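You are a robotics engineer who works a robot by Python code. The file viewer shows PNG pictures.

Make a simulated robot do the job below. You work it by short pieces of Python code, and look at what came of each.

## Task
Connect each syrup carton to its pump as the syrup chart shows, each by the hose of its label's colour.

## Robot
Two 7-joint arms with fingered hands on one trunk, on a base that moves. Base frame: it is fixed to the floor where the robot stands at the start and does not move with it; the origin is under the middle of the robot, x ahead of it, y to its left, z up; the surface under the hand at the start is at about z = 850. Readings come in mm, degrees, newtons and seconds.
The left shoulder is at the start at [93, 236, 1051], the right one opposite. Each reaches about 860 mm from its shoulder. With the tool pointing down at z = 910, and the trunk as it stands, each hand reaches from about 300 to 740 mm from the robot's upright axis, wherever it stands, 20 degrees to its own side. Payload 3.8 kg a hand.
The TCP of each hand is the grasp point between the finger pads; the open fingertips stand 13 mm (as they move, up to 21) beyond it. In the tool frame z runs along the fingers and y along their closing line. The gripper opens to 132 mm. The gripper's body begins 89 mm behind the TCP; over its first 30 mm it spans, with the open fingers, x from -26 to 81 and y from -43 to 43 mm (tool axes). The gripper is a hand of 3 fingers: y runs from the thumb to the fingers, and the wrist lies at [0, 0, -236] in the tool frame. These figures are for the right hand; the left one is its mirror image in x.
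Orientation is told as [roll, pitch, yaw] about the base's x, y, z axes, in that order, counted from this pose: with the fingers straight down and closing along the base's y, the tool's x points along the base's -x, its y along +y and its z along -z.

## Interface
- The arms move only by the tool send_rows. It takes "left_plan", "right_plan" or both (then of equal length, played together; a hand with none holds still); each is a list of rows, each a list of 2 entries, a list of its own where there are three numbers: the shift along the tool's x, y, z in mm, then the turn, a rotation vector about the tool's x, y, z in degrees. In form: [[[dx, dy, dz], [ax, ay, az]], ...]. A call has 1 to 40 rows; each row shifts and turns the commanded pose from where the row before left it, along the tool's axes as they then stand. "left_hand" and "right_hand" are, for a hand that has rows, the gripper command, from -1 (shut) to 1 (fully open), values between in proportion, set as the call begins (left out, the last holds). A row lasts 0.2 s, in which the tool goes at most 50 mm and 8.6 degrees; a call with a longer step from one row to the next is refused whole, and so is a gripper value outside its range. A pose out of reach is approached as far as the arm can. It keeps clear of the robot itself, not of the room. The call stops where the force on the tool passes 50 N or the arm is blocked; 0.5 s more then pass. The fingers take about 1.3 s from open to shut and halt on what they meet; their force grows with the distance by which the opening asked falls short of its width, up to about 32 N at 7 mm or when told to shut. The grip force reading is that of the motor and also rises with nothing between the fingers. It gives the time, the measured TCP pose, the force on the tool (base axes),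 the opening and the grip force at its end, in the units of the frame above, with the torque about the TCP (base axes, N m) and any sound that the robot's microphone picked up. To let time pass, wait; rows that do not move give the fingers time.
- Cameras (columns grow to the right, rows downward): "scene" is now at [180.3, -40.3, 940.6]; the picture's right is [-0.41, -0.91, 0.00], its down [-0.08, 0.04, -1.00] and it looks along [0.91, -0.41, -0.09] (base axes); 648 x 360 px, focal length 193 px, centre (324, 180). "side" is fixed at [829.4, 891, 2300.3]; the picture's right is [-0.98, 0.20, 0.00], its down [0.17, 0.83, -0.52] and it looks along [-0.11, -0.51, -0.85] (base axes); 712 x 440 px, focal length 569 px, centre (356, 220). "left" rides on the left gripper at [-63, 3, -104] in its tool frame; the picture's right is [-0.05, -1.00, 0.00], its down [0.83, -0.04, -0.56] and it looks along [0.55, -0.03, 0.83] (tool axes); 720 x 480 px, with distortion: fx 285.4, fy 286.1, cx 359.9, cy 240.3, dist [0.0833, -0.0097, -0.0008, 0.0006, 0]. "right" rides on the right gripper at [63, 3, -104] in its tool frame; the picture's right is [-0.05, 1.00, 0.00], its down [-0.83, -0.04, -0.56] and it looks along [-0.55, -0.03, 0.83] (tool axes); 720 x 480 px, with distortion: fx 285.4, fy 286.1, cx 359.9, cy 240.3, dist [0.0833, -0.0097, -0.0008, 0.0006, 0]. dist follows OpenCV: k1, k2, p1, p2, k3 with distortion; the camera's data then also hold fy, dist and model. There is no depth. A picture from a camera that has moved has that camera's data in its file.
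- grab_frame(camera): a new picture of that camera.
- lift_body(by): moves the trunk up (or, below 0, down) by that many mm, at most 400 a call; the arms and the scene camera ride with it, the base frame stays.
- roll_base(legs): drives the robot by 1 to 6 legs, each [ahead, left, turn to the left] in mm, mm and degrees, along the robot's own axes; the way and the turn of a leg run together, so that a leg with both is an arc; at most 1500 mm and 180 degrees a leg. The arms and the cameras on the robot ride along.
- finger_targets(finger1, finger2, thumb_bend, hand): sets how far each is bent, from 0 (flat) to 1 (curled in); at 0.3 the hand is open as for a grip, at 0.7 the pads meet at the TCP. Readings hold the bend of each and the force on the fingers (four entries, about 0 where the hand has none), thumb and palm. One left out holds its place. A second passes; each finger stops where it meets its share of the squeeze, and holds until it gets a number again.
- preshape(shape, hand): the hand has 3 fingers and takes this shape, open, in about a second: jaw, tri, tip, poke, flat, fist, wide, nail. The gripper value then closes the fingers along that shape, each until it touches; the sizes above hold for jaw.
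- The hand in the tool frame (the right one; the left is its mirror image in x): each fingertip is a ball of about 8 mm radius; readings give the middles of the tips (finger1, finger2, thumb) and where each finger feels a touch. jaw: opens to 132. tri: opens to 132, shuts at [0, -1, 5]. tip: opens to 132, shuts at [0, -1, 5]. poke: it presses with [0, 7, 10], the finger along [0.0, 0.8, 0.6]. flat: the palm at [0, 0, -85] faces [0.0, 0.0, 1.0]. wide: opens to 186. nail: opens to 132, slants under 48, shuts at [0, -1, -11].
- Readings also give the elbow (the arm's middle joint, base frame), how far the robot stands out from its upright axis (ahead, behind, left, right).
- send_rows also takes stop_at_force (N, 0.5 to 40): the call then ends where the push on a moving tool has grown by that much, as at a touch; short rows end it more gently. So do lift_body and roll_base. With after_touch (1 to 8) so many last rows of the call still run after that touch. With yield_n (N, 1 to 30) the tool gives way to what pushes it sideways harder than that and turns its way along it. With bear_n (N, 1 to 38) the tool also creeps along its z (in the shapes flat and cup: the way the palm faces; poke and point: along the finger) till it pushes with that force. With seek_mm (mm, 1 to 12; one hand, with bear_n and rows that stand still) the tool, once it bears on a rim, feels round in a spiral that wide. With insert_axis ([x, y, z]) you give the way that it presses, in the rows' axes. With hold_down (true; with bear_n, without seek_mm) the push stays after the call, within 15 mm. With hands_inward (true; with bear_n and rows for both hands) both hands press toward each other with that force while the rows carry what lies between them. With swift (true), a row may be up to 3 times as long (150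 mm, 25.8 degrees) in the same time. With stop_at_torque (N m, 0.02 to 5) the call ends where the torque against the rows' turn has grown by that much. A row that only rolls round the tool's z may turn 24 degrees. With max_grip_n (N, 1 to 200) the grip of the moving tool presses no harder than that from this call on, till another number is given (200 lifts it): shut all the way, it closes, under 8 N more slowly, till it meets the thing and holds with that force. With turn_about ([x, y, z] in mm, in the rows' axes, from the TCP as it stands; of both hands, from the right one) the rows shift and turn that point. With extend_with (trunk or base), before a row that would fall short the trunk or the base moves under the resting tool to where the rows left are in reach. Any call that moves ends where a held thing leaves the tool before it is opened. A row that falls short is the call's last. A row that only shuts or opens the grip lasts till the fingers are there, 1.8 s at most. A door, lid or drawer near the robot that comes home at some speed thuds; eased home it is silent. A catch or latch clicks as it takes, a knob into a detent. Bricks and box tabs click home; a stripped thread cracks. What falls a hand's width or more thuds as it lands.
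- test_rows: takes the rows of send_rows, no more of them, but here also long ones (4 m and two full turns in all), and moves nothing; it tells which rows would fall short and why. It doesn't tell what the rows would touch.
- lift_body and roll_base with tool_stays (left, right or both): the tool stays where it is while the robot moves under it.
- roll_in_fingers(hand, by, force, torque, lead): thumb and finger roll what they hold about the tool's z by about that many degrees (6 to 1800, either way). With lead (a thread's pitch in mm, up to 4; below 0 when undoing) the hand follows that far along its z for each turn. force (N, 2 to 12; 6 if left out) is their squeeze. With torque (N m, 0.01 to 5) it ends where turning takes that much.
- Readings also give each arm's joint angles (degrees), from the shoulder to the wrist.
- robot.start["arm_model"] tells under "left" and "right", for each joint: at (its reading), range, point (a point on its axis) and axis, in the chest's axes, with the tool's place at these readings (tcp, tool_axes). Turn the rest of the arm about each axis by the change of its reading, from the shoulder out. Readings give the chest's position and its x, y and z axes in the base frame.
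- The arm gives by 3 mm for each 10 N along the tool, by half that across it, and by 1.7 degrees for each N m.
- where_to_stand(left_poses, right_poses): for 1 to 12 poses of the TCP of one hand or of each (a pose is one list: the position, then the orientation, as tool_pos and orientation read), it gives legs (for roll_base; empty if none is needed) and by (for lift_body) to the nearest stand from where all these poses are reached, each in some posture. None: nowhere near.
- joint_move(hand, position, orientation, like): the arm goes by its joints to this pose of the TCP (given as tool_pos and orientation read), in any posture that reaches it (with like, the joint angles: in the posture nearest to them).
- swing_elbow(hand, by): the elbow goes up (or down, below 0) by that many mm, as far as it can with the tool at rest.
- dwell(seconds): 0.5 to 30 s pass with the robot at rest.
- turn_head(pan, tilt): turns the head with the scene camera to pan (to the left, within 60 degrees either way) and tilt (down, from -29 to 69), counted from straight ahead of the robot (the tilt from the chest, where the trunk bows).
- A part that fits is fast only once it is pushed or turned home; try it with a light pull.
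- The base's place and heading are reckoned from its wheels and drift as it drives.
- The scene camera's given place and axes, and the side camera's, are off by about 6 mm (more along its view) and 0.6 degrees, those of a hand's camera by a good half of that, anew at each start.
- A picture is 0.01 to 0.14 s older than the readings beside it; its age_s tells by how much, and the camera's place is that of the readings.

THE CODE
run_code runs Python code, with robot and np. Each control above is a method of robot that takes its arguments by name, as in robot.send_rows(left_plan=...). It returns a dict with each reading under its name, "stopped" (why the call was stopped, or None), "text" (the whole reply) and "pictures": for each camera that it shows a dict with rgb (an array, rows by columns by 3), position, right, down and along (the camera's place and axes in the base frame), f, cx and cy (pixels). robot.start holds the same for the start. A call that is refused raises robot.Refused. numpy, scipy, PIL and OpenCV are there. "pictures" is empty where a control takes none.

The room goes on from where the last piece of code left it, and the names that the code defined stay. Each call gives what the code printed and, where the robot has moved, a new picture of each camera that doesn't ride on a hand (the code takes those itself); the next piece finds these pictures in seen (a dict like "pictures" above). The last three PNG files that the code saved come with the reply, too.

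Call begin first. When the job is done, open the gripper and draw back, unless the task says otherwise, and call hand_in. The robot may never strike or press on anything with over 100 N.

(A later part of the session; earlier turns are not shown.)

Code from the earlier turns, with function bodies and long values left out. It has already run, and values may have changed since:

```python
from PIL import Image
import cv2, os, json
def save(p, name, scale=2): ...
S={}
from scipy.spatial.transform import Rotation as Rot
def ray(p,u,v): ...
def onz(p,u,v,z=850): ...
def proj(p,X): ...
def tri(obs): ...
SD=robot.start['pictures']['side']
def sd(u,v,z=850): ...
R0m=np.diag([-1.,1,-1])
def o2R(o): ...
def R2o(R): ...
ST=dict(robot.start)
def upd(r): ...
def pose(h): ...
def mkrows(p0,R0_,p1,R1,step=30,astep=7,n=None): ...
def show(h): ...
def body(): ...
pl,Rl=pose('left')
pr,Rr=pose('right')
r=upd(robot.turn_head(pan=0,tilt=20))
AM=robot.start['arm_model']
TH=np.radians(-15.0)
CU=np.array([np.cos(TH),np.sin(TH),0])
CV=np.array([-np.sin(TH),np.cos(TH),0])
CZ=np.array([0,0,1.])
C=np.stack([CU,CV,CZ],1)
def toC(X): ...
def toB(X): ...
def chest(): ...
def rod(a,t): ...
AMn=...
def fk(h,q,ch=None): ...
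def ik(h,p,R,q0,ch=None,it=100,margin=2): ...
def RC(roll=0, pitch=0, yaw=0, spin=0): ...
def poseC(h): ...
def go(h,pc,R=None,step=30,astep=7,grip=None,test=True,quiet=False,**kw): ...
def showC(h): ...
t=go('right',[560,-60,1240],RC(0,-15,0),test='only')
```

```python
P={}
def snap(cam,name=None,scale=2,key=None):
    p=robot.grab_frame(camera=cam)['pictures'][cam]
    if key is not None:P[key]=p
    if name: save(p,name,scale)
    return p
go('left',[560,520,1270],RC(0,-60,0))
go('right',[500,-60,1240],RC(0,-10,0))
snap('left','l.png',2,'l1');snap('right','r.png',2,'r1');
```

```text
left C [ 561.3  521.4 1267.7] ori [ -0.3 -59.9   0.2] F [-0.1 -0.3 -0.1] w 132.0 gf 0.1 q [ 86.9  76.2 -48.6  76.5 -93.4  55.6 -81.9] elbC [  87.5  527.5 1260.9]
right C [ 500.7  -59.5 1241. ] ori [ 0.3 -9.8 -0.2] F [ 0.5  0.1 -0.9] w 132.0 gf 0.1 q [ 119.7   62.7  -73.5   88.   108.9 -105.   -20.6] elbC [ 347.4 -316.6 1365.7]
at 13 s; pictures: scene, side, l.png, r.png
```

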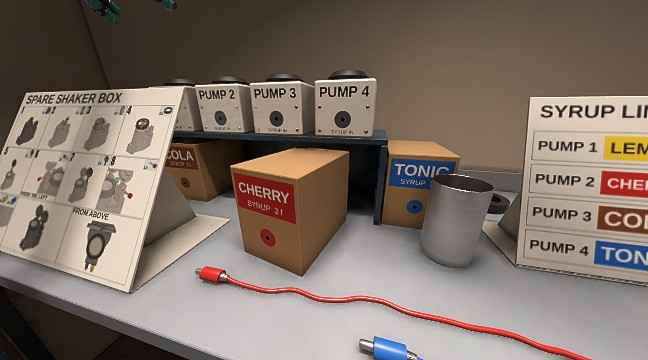

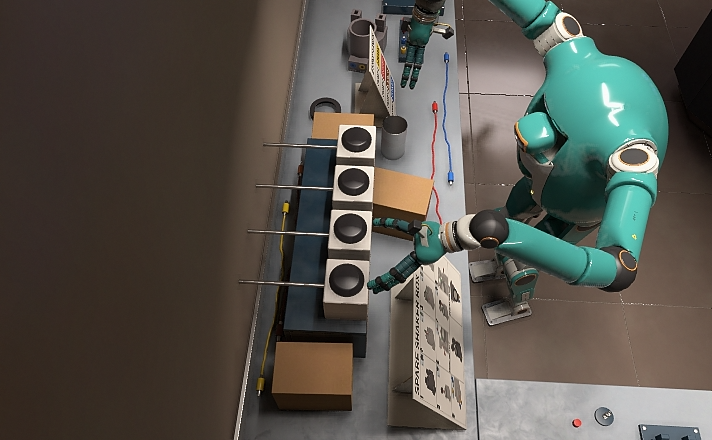

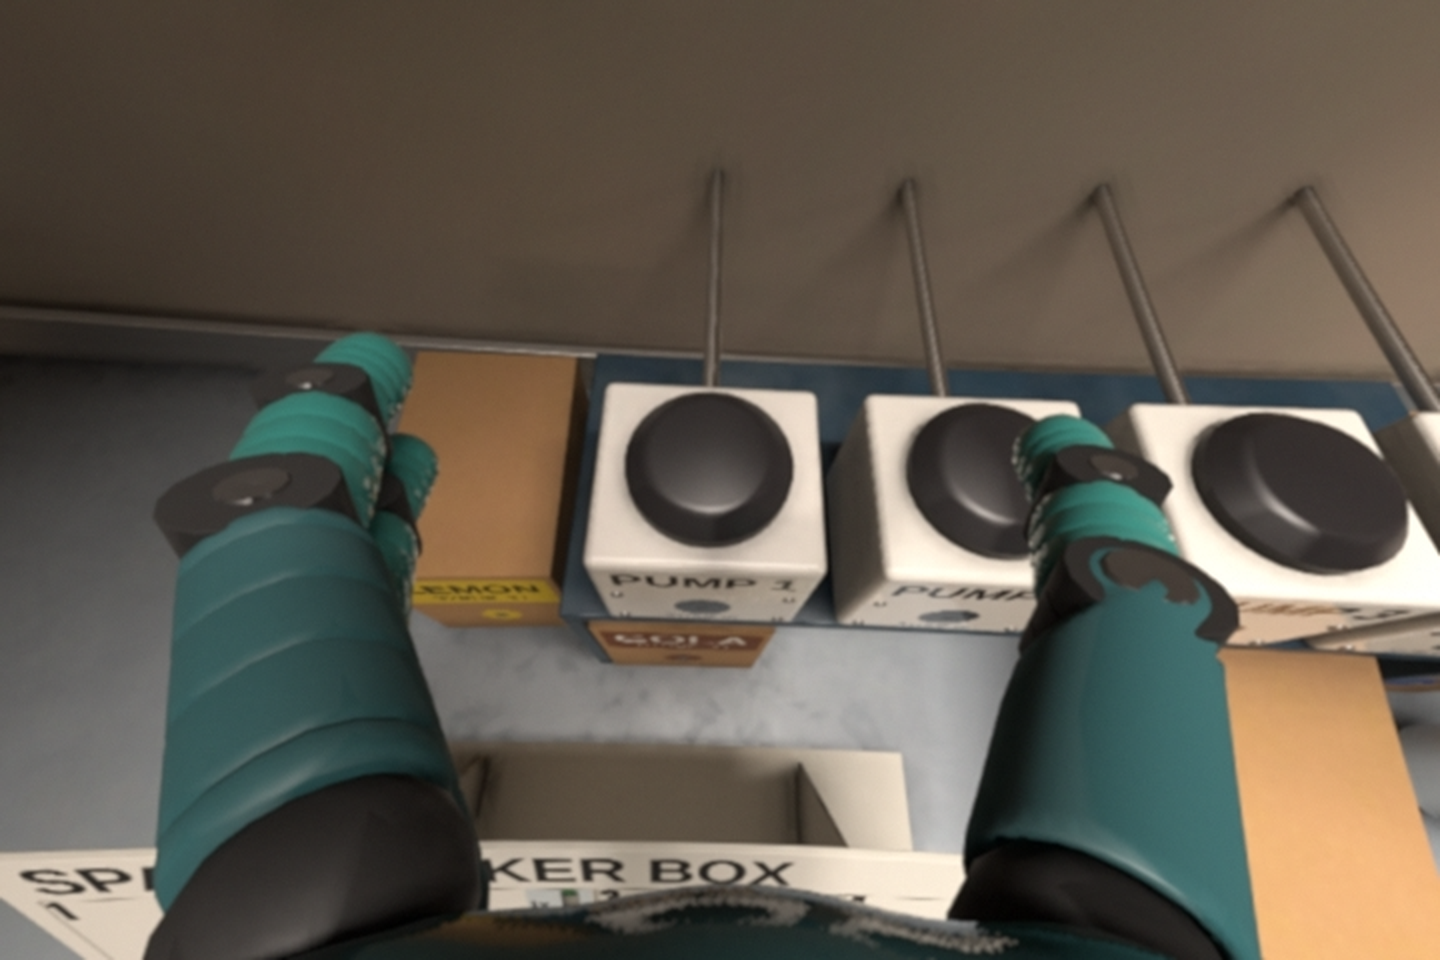

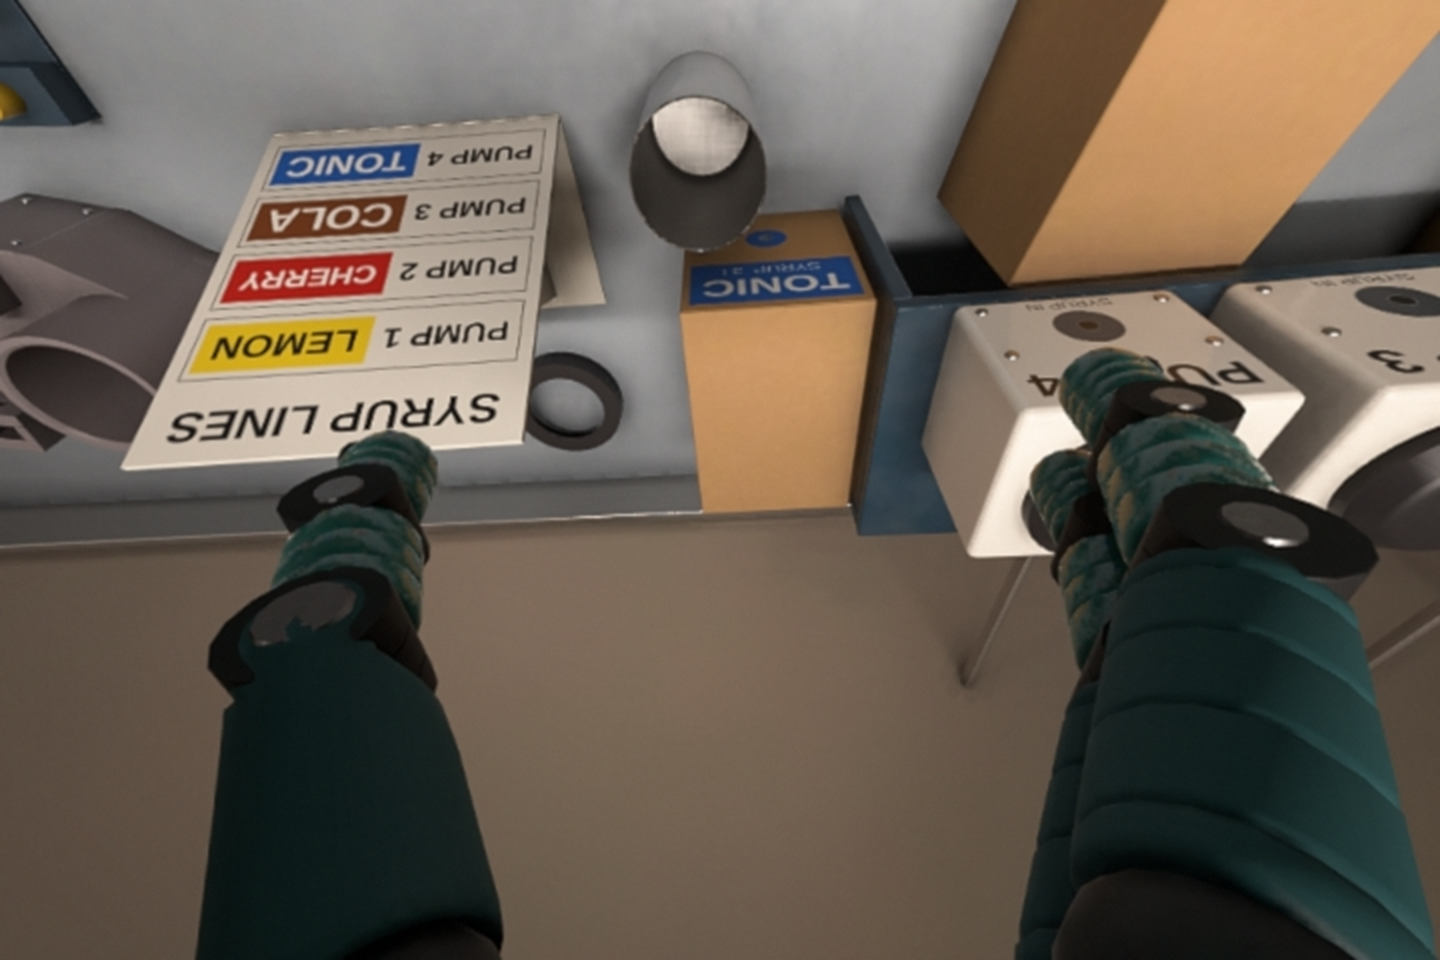

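```python
def T(name,*obs):
    X,e=tri(obs);print(name,toC(X),e);return toC(X)
def Z(name,p,u,v,z=850):
    X=toC(onz(p,u,v,z));print(name,X);return X
l=lambda u,v:(P['l1'],u/2,v/2); rr=lambda u,v:(P['r1'],u/2,v/2); s3=lambda u,v:(S[3],u/2.5,v/2.5); s0=lambda u,v:(S[0],u/2.5,v/2.5); sd_=lambda u,v:(SD,u/2.5,v/2.5)
T('pump1 topFR',l(826,572),sd_(923,651)); T('pump1 topFL',l(586,563),sd_(916,762)); T('pump1 topBL',l(606,384),sd_(808,757))
T('pump1 sock',l(702,606),s0(449,284))
T('pump2 sock',l(948,616),s3(551,296),s0(567,274))
T('pump3 sock',rr(1402,299),s3(690,297),s0(699,266))
T('pump4 sock',rr(1088,325),s3(856,298),s0(854,252))
T('tonic sock',rr(766,238),s3(1036,518),s0(1050,466))
T('cola sock',l(685,657),s3(463,457),s0(455,450))
T('cherry sock',s3(669,596),s0(655,487),(S[1],1074/2.5,492/2.5))
T('shelf topFL',l(562,617),sd_(915,834)); T('shelf topBL',l(598,355),sd_(709,825)); T('shelf topFR',rr(895,309),s3(968,350)); T('shelf topBR',rr(860,534),sd_(769,347))
T('lemon topFR',l(553,577),sd_(881,858)); T('lemon topBR',l(578,358),sd_(692,855)); T('lemon topBL',l(417,352),sd_(680,982))
T('tonic topFR',rr(681,313),s3(1150,394),sd_(934,286)); T('tonic topBR',rr(701,513),sd_(785,281)); T('tonic topFL',rr(875,301),s3(972,388))
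T('pipe1 wall',l(717,171),sd_(598,703));T('pipe2 wall',l(908,181),sd_(619,577));T('pipe4 wall',l(1303,189),rr(967,683),sd_(658,360))
T('chart topR',s3(464,221),sd_(1035,558),s0(498,161));T('chart topL',s3(66,232),sd_(1031,997))
Z('chart base BR',*l(901,754));Z('chart base BR',*s3(577,548));Z('chart FR',*s3(331,733));Z('rib R',*l(800,763),852);Z('rib R',*s3(490,541),852);Z('rib L',*l(486,756),852)
Z('cola FR',*l(752,667));Z('cola FL',*l(612,662));Z('cola FR',*s3(520,502));Z('lemon FR',*l(560,624));Z('lemon FL',*l(445,627))
Z('cherry FR',*s3(756,690));Z('cherry FL',*s3(612,628));Z('cherry BR',*s3(865,548));Z('cherry BR',*rr(939,199))
T('cup top',rr(698,172),s3(1158,458));Z('cup bottom',*rr(700,130))
T('schart topL',rr(523,444),s3(1326,244));T('schart topR',rr(121,468),sd_(926,65));Z('schart FL',*rr(558,115));Z('schart FR',*rr(274,134));Z('schart BL',*rr(605,303));Z('ring',*rr(572,400),865)
Z('wall foot',*rr(640,477));Z('wall foot',*l(100,360))
```

```text
pump1 topFR [ 575.   472.5 1145.4] [0.1, 0.1]
pump1 topFL [ 577.5  575.5 1132.3] [1.5, 1.5]
pump1 topBL [ 672.1  577.  1133.3] [0.5, 0.5]
pump1 sock [ 573.9  526.3 1066.5] [5.2, 5.2]
pump2 sock [ 576.4  391.2 1066.1] [2.8, 2.5, 1.6]
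pump3 sock [ 578.   257.1 1065.3] [1.5, 0.9, 1.0]
pump4 sock [ 577.7  119.5 1066.2] [2.7, 1.6, 1.1]
tonic sock [586.1 -31.1 896.7] [5.8, 3.3, 2.5]
cola sock [573.7 536.3 897.8] [5.2, 2.8, 2.5]
cherry sock [413.6 197.5 898.3] [1.6, 1.4, 2.4]
shelf topFL [ 575.6  604.9 1031.9] [1.6, 1.6]
shelf topBL [ 767.7  607.  1032.1] [1.1, 1.1]
shelf topFR [ 579.9   35.3 1030.1] [2.1, 2.1]
shelf topBR [ 767.3   37.3 1036.8] [2.0, 2.0]
lemon topFR [ 606.7  620.6 1006. ] [1.7, 1.7]
lemon topBR [ 784.  628. 1006.] [0.9, 0.9]
lemon topBL [ 779.1  747.1 1007.3] [0.7, 0.7]
tonic topFR [ 584.9  -90.3 1006.1] [5.5, 4.2, 4.1]
tonic topBR [ 763.   -87.6 1010.2] [1.9, 1.9]
tonic topFL [ 589.1   30.1 1000.3] [3.6, 3.6]
pipe1 wall [ 872.2  524.4 1106.7] [0.8, 0.8]
pipe2 wall [ 874.3  389.7 1105.5] [1.8, 1.8]
pipe4 wall [ 875.8  121.1 1104.4] [3.6, 1.1, 4.3]
chart topR [ 469.   350.6 1114.1] [1.0, 2.8, 1.8]
chart topL [ 470.   771.4 1115.5] [2.4, 2.4]
chart base BR [516.6 351.2 850. ]
chart base BR [511.6 354.1 850. ]
chart FR [318.8 352.3 850. ]
rib R [506.7 435.5 852. ]
rib R [498.6 437.1 852. ]
rib L [506.6 687.2 852. ]
cola FR [579.2 474.4 850. ]
cola FL [579.5 597.1 850. ]
cola FR [575.  478.9 850. ]
lemon FR [610.6 646.7 850. ]
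lemon FL [605.7 744.4 850. ]
cherry FR [404.6 141.2 850. ]
cherry FL [428.9 257.7 850. ]
cherry BR [578.5 103.  850. ]
cherry BR [586.9 112.2 850. ]
cup top [516.8 -74.1 979.1] [5.1, 5.1]
cup bottom [528.6 -70.4 850. ]
schart topL [ 604.6 -170.9 1100. ] [5.3, 5.3]
schart topR [ 608.7 -365.2 1105.5] [3.4, 3.4]
schart FL [ 515.1 -169.9  850. ]
schart FR [ 521.3 -370.2  850. ]
schart BL [ 653.6 -165.1  850. ]
ring [ 744.2 -213.8  865. ]
wall foot [ 865.2 -166.6  850. ]
wall foot [ 861.5 1127.8  850. ]
at 13 s; pictures: none, as the robot has not moved
```

```python
def crop(p,box,name,scale=4,gamma=1.0):
    a=p['rgb'][box[1]:box[3],box[0]:box[2]].astype(float)/255
    a=(a**gamma*255).astype(np.uint8)
    Image.fromarray(a).resize((int(a.shape[1]*scale),int(a.shape[0]*scale)),Image.BICUBIC).save(name)
crop(S[1],(320,70,648,260),'a.png',4,0.4)
crop(SD,(230,130,380,420),'b.png',5,0.55)
crop(S[0],(150,90,450,240),'c.png',4,0.4)
print(S[3]['position'])
```

```text
[ 206.8   -0.1 1082.5]
at 13 s; pictures: a.png, b.png, c.png
```

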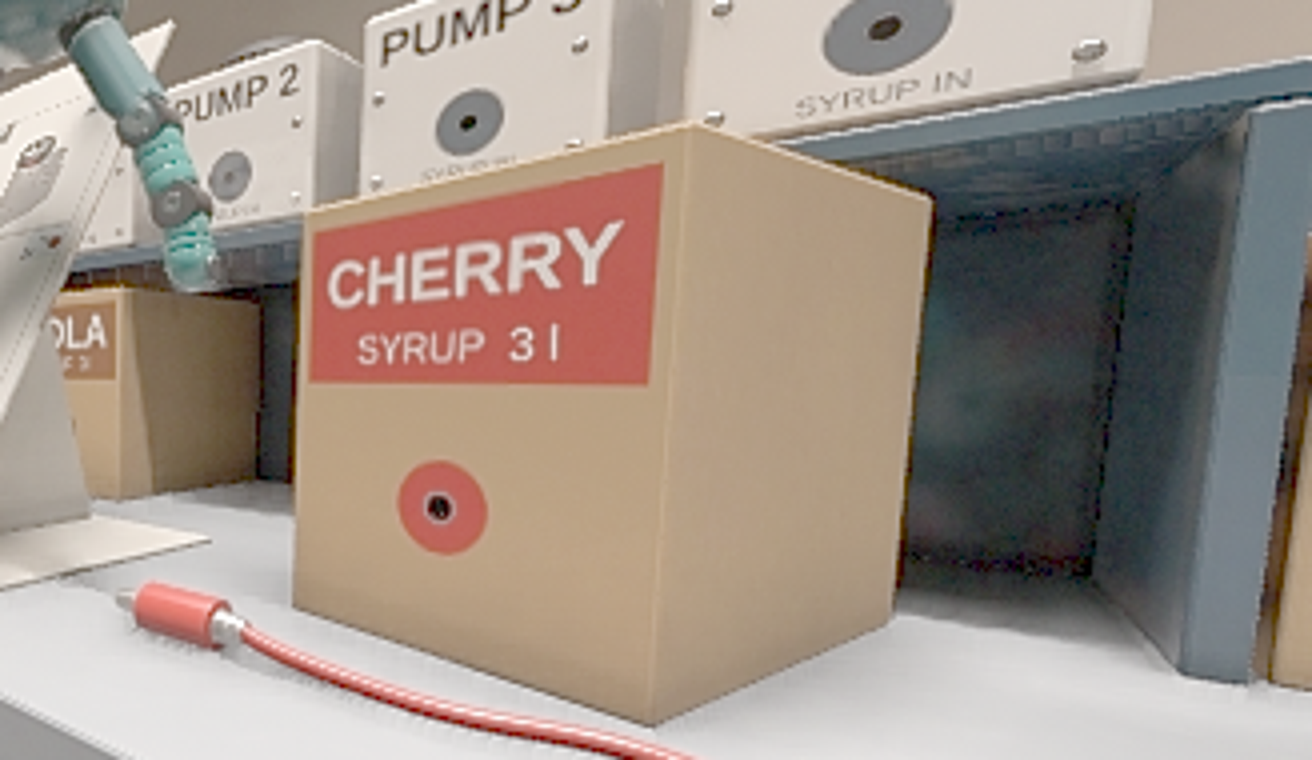

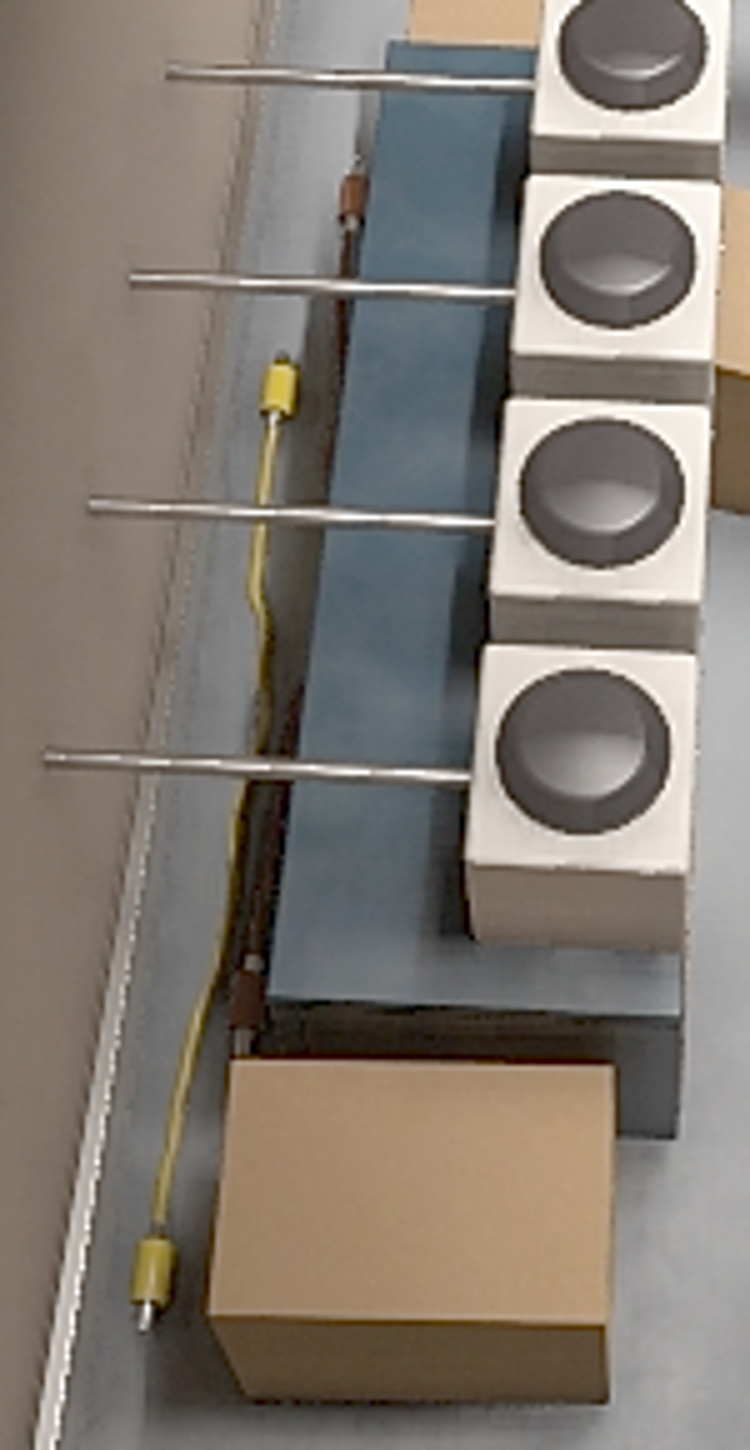

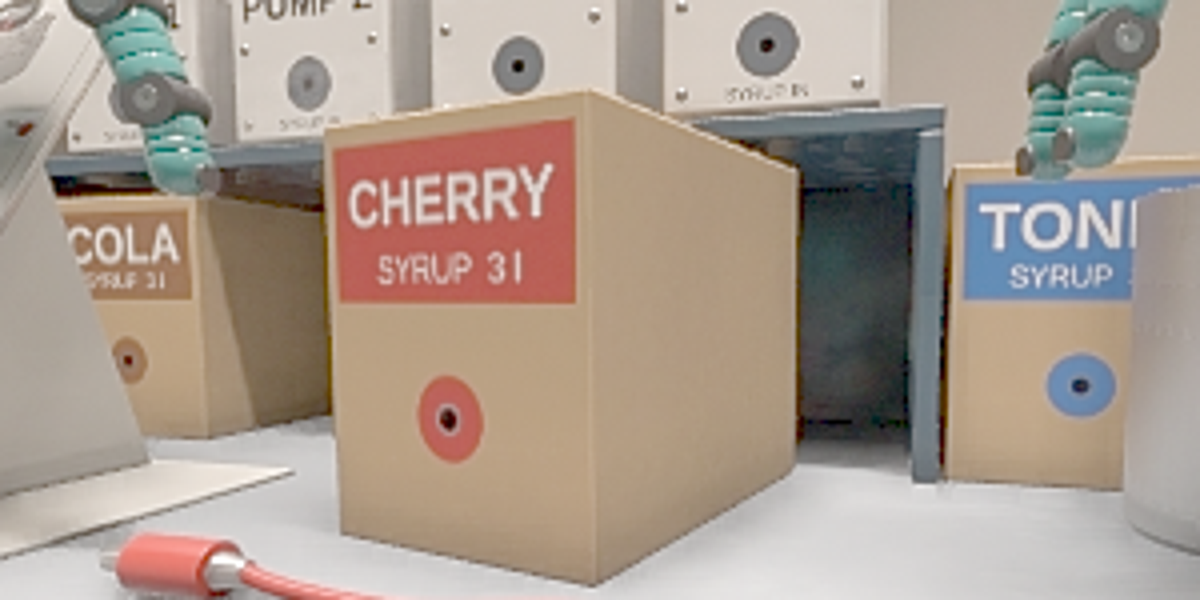

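```python
go('right',toC([440,-100,1130]),o2R([0,0,0]),grip=-0.4)
r=upd(robot.turn_head(pan=-20,tilt=-15))
print(ST['right_fingertips'],ST['right_bend'],ST['right_grip_width'])
p=snap('scene',None,key='h1')
def overlay_tool(p,h,name,box=None,scale=4,plane='yz'):
    im=np.array(Image.fromarray(p['rgb']).resize((p['rgb'].shape[1]*scale,p['rgb'].shape[0]*scale),Image.BICUBIC))
    t,R=pose(h)
    for a in range(-60,61,20):
        pts=[t+R@(np.array([0,a,z]) if plane=='yz' else np.array([a,0,z])) for z in range(-300,21,20)]
        uv=(proj(p,pts)+0.5)*scale
        for x in uv: cv2.circle(im,(int(x[0]),int(x[1])),3,(255,255,0) if a else (255,0,0),-1)
    if box: im=im[box[1]*scale:box[3]*scale,box[0]*scale:box[2]*scale]
    Image.fromarray(im).save(name)
overlay_tool(p,'right','a.png',(180,0,500,260))
```

```text
right C [ 453.7   15.6 1127.7] ori [-0.2 -0.4 15. ] F [-0.2  0.3  0.3] w 59.9 gf 0.1 q [111.   52.9 -74.7  94.6 110.7 -96.5 -22.9] elbC [ 385.2 -272.6 1319.9]
[[11.5, 24.8, 5.0], [-11.7, 24.9, 4.4], [0.4, -30.9, 2.8]] [0.6, 0.6, 0.56] 41.5
at 16 s; pictures: scene, side, a.png
```

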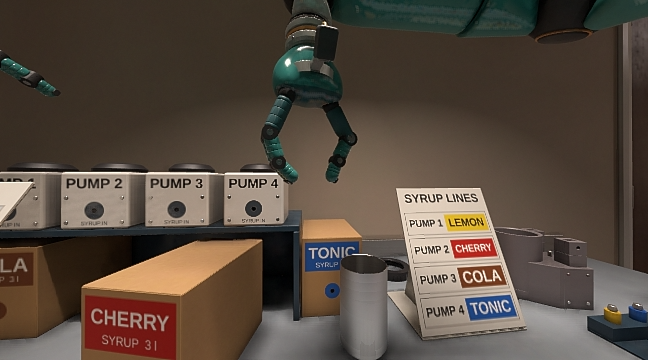

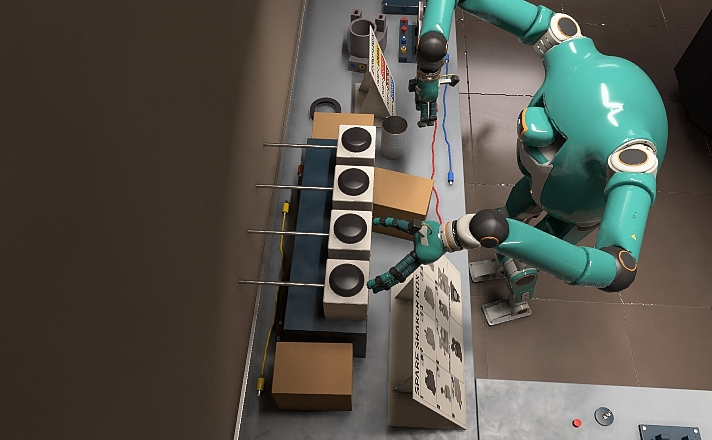

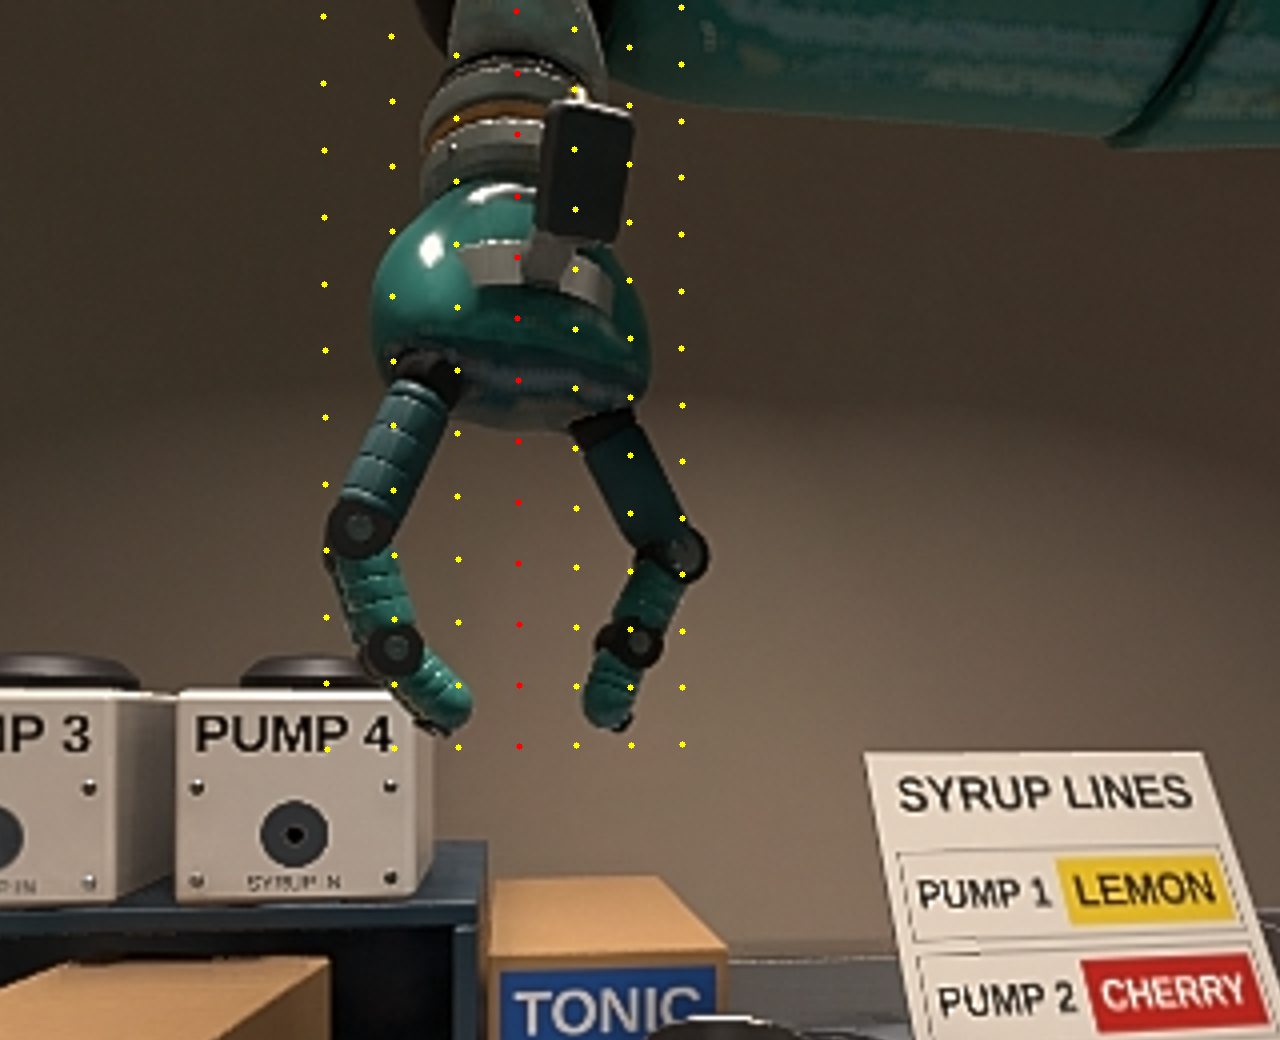

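```python
def RB(z,x):
    z=np.array(z,float);z/=np.linalg.norm(z);x=np.array(x,float);x-=z*(x@z);x/=np.linalg.norm(x)
    return np.stack([x,np.cross(z,x),z],1)
r=go('right',toC([330,-450,1180]),RB([0,0,-1],[-0.7,-0.7,0]),grip=1)
R=RB([0,0.3,-1],[0,-1,0])
t=go('right',toC([130,-560,950]),R,test='only')
t=robot.test_rows(right_plan=mkrows(*pose('right'),np.array([100,-600,1150.]),RB([0,0,-1],[0,-1,0])));print(t['text'])
```

```text
right C [ 430.6 -350.7 1180. ] ori [ 0.  -0.1 59.9] F [-0.4  0.5  0.4] w 131.0 gf 0.2 q [  96.5  107.4  -63.2  104.   114.2 -109.5 -110.8] elbC [ 197.2 -505.2 1304.1]
right hand would fall short: row 9, 10, 11 (row 9: joint 2, 7 at its end (1 is at the shoulder); short by 18.0 mm and 3.0 degrees; another posture of the arm reaches the last pose; with extend_with the robot looks for a place from which the rows are in reach)
right fingertips at the last pose, as now bent (base frame): [[58.0, -572.0, 945.0], [58.0, -549.0, 952.0], [207.0, -560.0, 949.0]]
right hand would fall short: row 8, 9, 10 (row 8: joint 6, 7 at its end (1 is at the shoulder); short by 8.0 mm and 2.0 degrees; another posture of the arm reaches the last pose; with extend_with the robot looks for a place from which the rows are in reach)
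right fingertips at the last pose, as now bent (base frame): [[29.0, -614.0, 1149.0], [29.0, -590.0, 1148.0], [178.0, -601.0, 1149.0]]
at 19 s; pictures: scene, side
```

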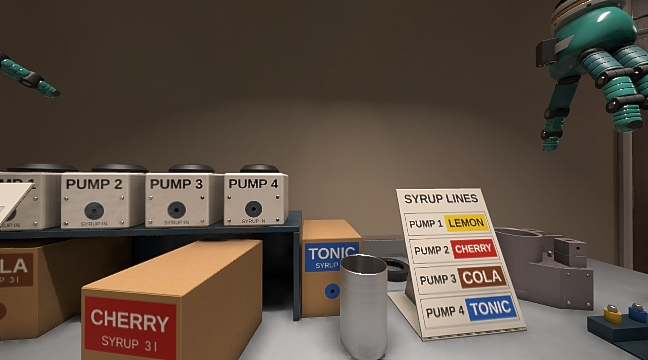

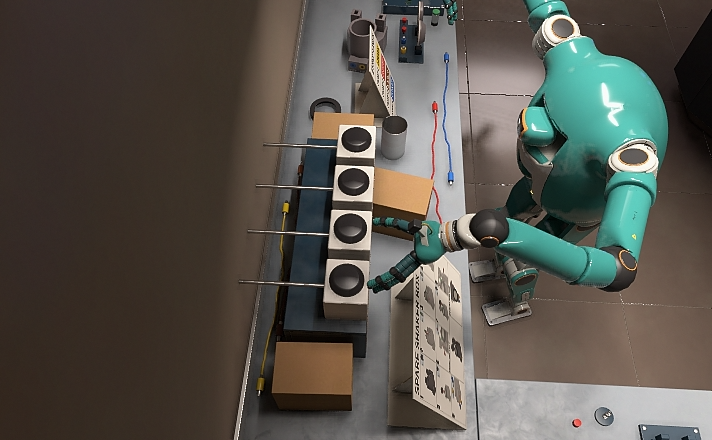

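```python
R=RB([0,0.2,-1],[-0.55,-1,0])
t=go('right',toC([110,-520,1020]),R,test='only')
if 'every row' in t['text']:
    go('right',toC([110,-520,1020]),R); snap('right','r.png',2,'body1')
robot.turn_head(pan=0,tilt=0)
```

```text
right hand would fall short: row 9, 10 (row 9: joint 2 at its end (1 is at the shoulder); short by 11.0 mm and 1.0 degrees; another posture of the arm reaches the last pose; with extend_with the robot looks for a place from which the rows are in reach)
right fingertips at the last pose, as now bent (base frame): [[41.0, -496.0, 1024.0], [53.0, -475.0, 1028.0], [177.0, -557.0, 1012.0]]
at 20 s; pictures: scene, side
```

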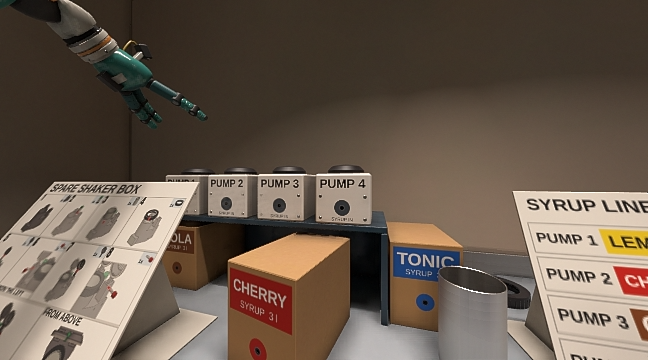

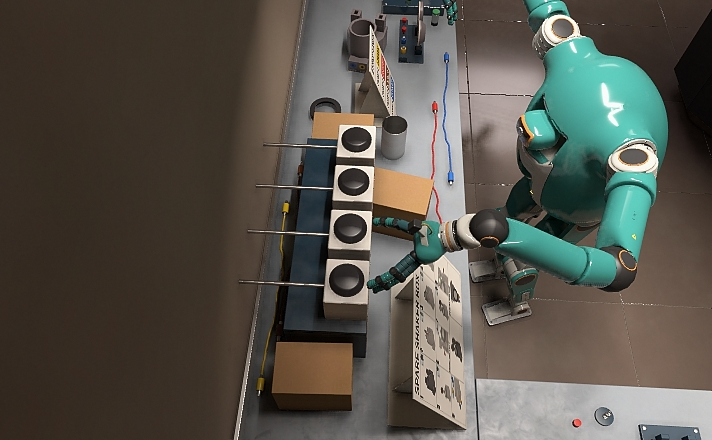

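```python
R=RB([0,0.2,-1],[-0.55,-1,0])
for X in ([160,-570,1020],[180,-560,1040],[200,-540,1050]):
    t=go('right',toC(X),R,test='only')
    if 'every row' in t['text']:
        go('right',toC(X),R); snap('right','r.png',2,'body1');break
```

```text
every row is in reach
right fingertips at the last pose, as now bent (base frame): [[92.0, -545.0, 1024.0], [103.0, -525.0, 1028.0], [227.0, -606.0, 1012.0]]
right C [ 307.7 -507.6 1022.3] ori [ 5.9 -9.5 75.3] F [ 0.  -0.1 -0.3] w 131.0 gf 0.0 q [  91.1  139.4  -98.2  108.9  116.3  -84.2 -166.9] elbC [  27.7 -524.7 1294.9]
at 23 s; pictures: scene, side, r.png
```

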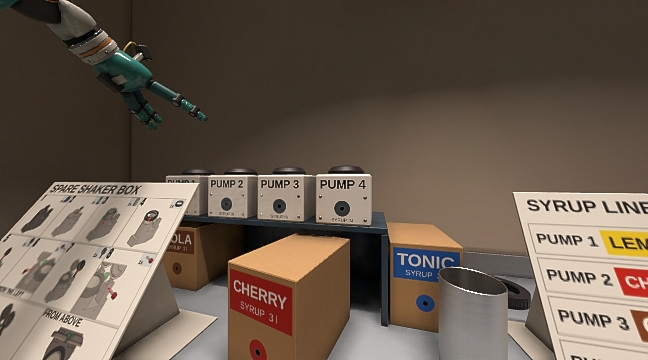

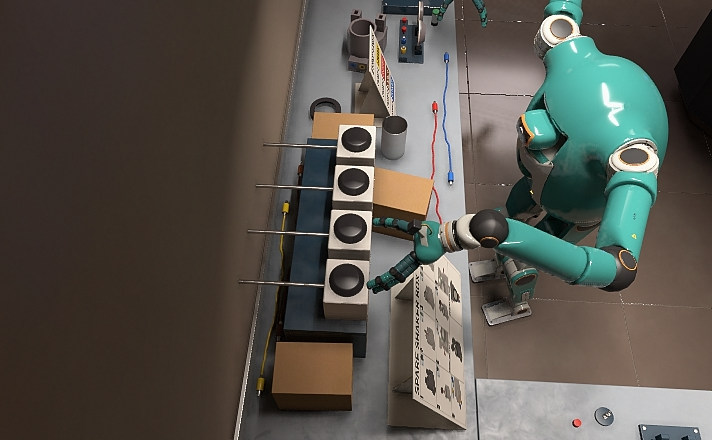

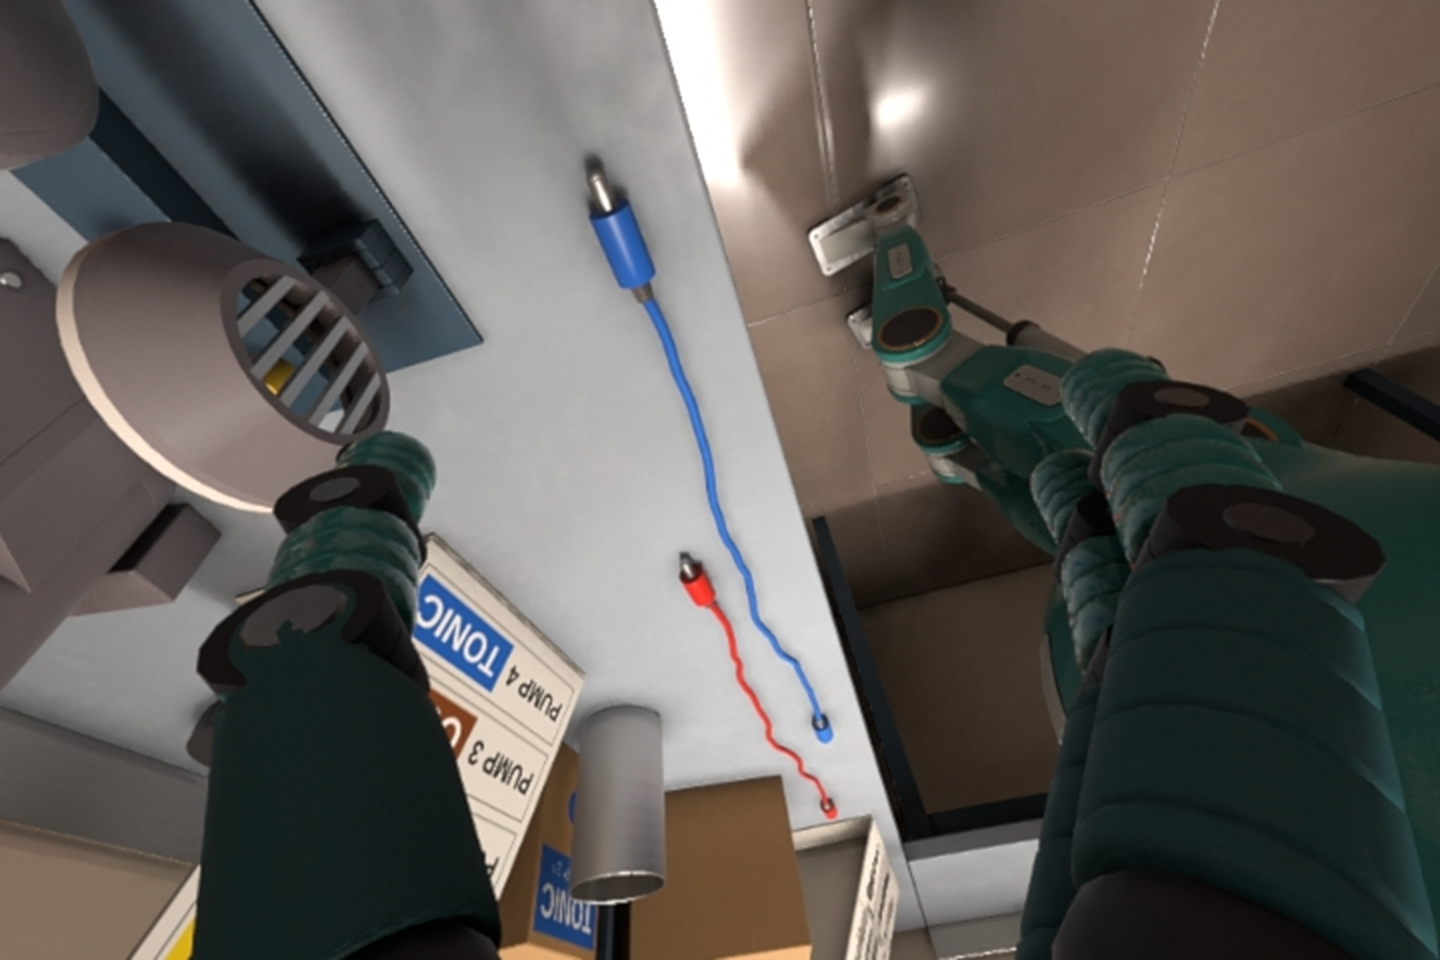

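```python
def ony(p,u,v,y=0,ax=1):
    o,d=ray(p,u,v); return o+d*(y-o[ax])/d[ax]
p=P['body1']
for n,(u,v,y) in dict(belly=(1044,660,0),belly2=(1060,740,0),belly3=(1052,580,0),kneeR=(885,380,-100),kneeL=(915,450,100),toe=(808,235,-140)).items(): print(n,ony(p,u/2,v/2,y))
R=RB([-0.25,0.55,-1],[-0.55,-1,0])
for X in ([110,-550,1070],[140,-560,1080],[160,-570,1080]):
    t=go('right',toC(X),R,test='only')
    if 'every row' in t['text']:
        go('right',toC(X),R); snap('right','r.png',2,'body2');break
```

```text
belly [108.7   0.  840.4]
belly2 [132.4   0.  911.3]
belly3 [ 60.6   0.  764.2]
kneeR [ 108.2 -100.   452. ]
kneeL [113.2 100.  409.2]
toe [ 103.3 -140.     7.1]
every row is in reach
right fingertips at the last pose, as now bent (base frame): [[40.0, -526.0, 1095.0], [53.0, -508.0, 1102.0], [164.0, -582.0, 1035.0]]
right C [ 242.5 -507.2 1071.3] ori [ 27.  -16.4  68.3] F [-0.7 -0.5  0.2] w 131.0 gf 0.0 q [  87.8  137.9  -95.9   97.7  129.5 -106.3 -170.1] elbC [  33.4 -522.2 1300.1]
at 24 s; pictures: scene, side, r.png
```

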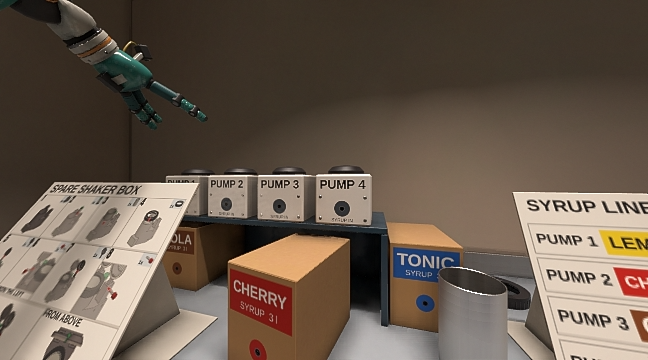

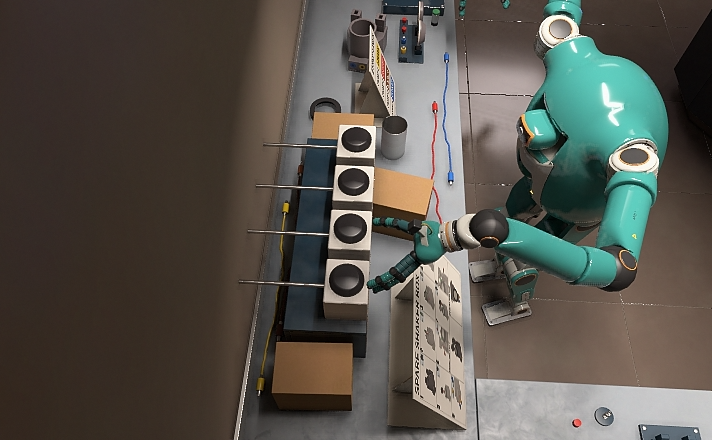

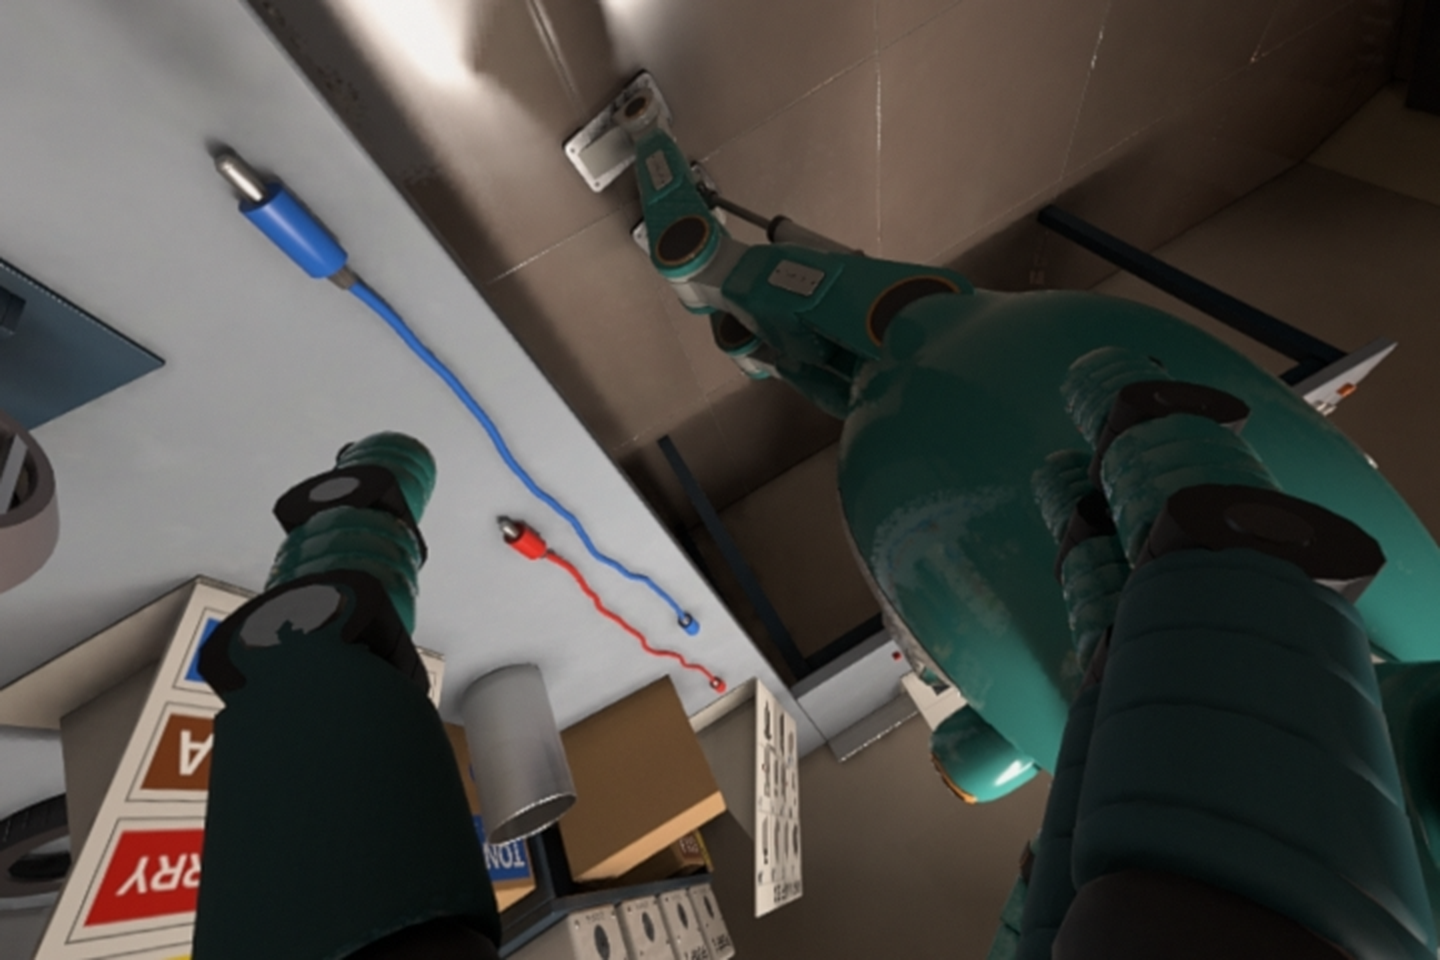

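```python
p=P['body2']
for (u,v) in [(850,405),(838,460),(845,520),(865,580),(890,630),(930,680),(932,740),(945,780),(975,802),(1035,772),(920,297),(1000,290),(1100,292),(1200,335),(1300,395),(1400,510)]: print((u,v),ony(p,u/2,v/2,0))
print('hip',ony(p,915/2,310/2,-170))
print('leg top/bottom',toC(onz(p,665/2,437/2,0)), toC(onz(P['body1'],820/2,517/2,0)),toC(onz(p,1045/2,212/2,0)))
print('corner',toC(onz(p,793/2,692/2,850)),toC(onz(p,1397/2,343/2,850)))
print('blue far', toC(onz(p,295/2,228/2,861)),toC(onz(P['body1'],622/2,245/2,861)),'red far',toC(onz(p,523/2,540/2,861)))
for (u,v) in [(220,0),(500,310),(700,575)]: print(toC(onz(p,u/2,v/2,850)))
go('right',toC([330,-430,1180]),RB([0.2,0,-1],[-0.7,-0.7,0]))
go('right',[420,-150,1190],RC(0,-20,0))
```

```text
(850, 405) [ 19.   0. 727.]
(838, 460) [ 75.9   0.  779.7]
(845, 520) [115.6   0.  850.3]
(865, 580) [140.    0.  923.2]
(890, 630) [151.1   0.  982.5]
(930, 680) [ 148.8    0.  1043.2]
(932, 740) [ 182.3    0.  1086.3]
(945, 780) [ 194.     0.  1117.9]
(975, 802) [ 182.7    0.  1143.1]
(1035, 772) [ 123.4    0.  1147.8]
(920, 297) [-137.     0.   665.7]
(1000, 290) [-198.3    0.   734.5]
(1100, 292) [-252.9    0.   817.8]
(1200, 335) [-264.5    0.   920.7]
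(1300, 395) [-260.9    0.  1015.3]
(1400, 510) [-222.2    0.  1122.6]
hip [ -66.  -170.   798.9]
leg top/bottom [237. 705.   0.] [245.5 698.1   0. ] [-1106.4   719.7     0. ]
corner [283.8 577.2 850. ] [-1142.9   653.9   850. ]
blue far [ 334.5 -500.7  861. ] [ 336.1 -500.2  861. ] red far [ 380.4 -261.7  861. ]
[ 301.6 -558.5  850. ]
[ 291.1 -423.5  850. ]
[292.  -43.2 850. ]
right C [ 431.8 -328.4 1179.2] ori [-7.9 -7.6 61. ] F [-1.4  0.3  0.4] w 131.0 gf 0.0 q [  91.7  113.1  -57.6  113.7  113.4  -97.5 -107.9] elbC [ 167.2 -520.  1309.6]
right C [ 420.3 -150.2 1191. ] ori [ -0.2 -20.6  -0.1] F [ 0.3  1.  -0.4] w 131.0 gf 0.1 q [ 106.3   84.9  -58.4  125.6  105.1 -101.4   -8.2] elbC [ 295.8 -433.1 1324.4]
at 29 s; pictures: scene, side
```

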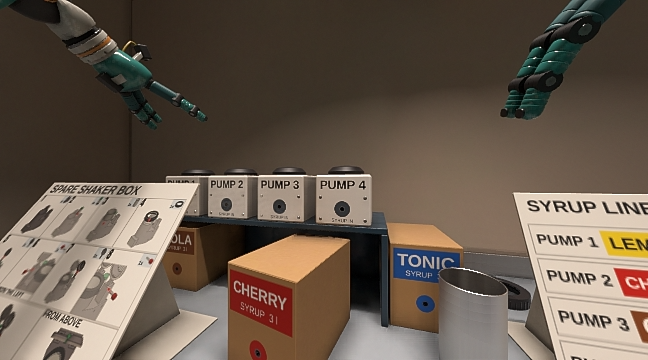

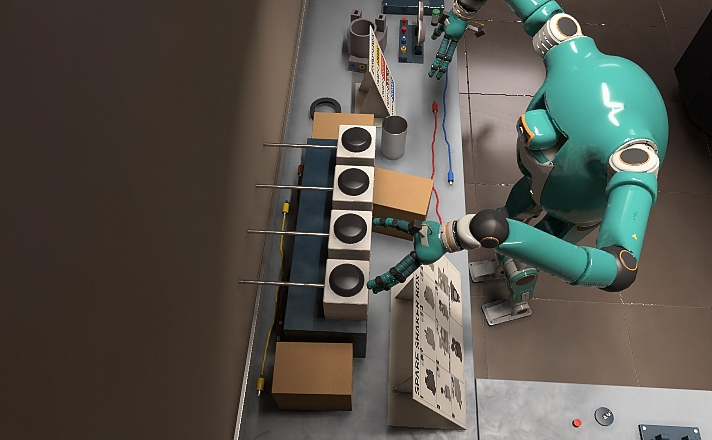

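```python
go('right',toC([440,-100,1130]),o2R([0,0,0]))
r=upd(robot.turn_head(pan=-20,tilt=-15))
def hold(h,grip=None,n=1,**kw):
    a={h+'_plan':[[[0,0,0],[0,0,0]]]*n}
    if grip is not None:a[h+'_hand']=grip
    return upd(robot.send_rows(**a,**kw))
tiles=[]
def tile(label,h='right'):
    p=snap('scene'); overlay_tool(p,h,'/tmp/t.png',(240,40,390,210),scale=3)
    im=np.array(Image.open('/tmp/t.png'));cv2.putText(im,label,(5,25),0,0.8,(255,255,255),2);tiles.append(im)
    print(label,ST[h+'_fingertips'],ST[h+'_bend'],ST[h+'_grip_width'])
for sh,gs in [('flat',[None]),('poke',[None]),('nail',[-0.45,-0.7]),('tip',[-0.45,-0.7]),('jaw',[-0.7,-1])]:
    upd(robot.preshape(shape=sh,hand='right'))
    for g in gs:
        if g is not None: hold('right',g,3)
        tile(f'{sh} {g}')
Image.fromarray(np.vstack([np.hstack(tiles[:4]),np.hstack(tiles[4:8])])).save('a.png')
```

```text
right C [ 450.7   17.7 1131.4] ori [ 0.4  0.3 15. ] F [ 0.2 -0.  -0.5] w 131.0 gf 0.0 q [ 105.4   51.   -66.1   93.9  107.4 -101.8  -21.3] elbC [ 391.9 -266.9 1297. ]
flat None [[11.6, 25.6, 15.9], [-12.3, 24.9, 15.3], [0.0, 22.9, 1.6]] [0.55, 0.55, 0.16] 0.1
poke None [[11.4, 14.5, -17.7], [-12.4, 14.1, -17.3], [0.8, 25.9, -12.7]] [0.73, 0.73, 1.0] 0.1
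nail -0.45 [[12.1, 26.9, -10.9], [-12.1, 26.0, -10.9], [-0.5, -27.5, -12.6]] [0.63, 0.63, 0.47] 36.4
nail -0.7 [[11.9, 18.2, -10.3], [-12.0, 18.7, -11.2], [-0.6, -19.7, -11.3]] [0.7, 0.7, 0.53] 21.1
tip -0.45 [[11.4, 25.1, 4.9], [-12.5, 26.5, 5.5], [0.4, -26.8, 3.8]] [0.59, 0.59, 0.59] 35.8
tip -0.7 [[11.9, 17.1, 4.7], [-12.0, 17.9, 5.0], [-0.1, -19.0, 4.5]] [0.64, 0.64, 0.64] 19.3
jaw -0.7 [[11.8, 17.9, 4.9], [-11.7, 18.1, 5.5], [-0.2, -18.4, 4.4]] [0.64, 0.64, 0.64] 20.7
jaw -1 [[12.7, 1.2, 2.4], [-11.3, 0.5, 3.3], [0.4, 2.6, 0.3]] [0.73, 0.73, 0.73] 0.0
at 50 s; pictures: scene, side, t.png, a.png
```

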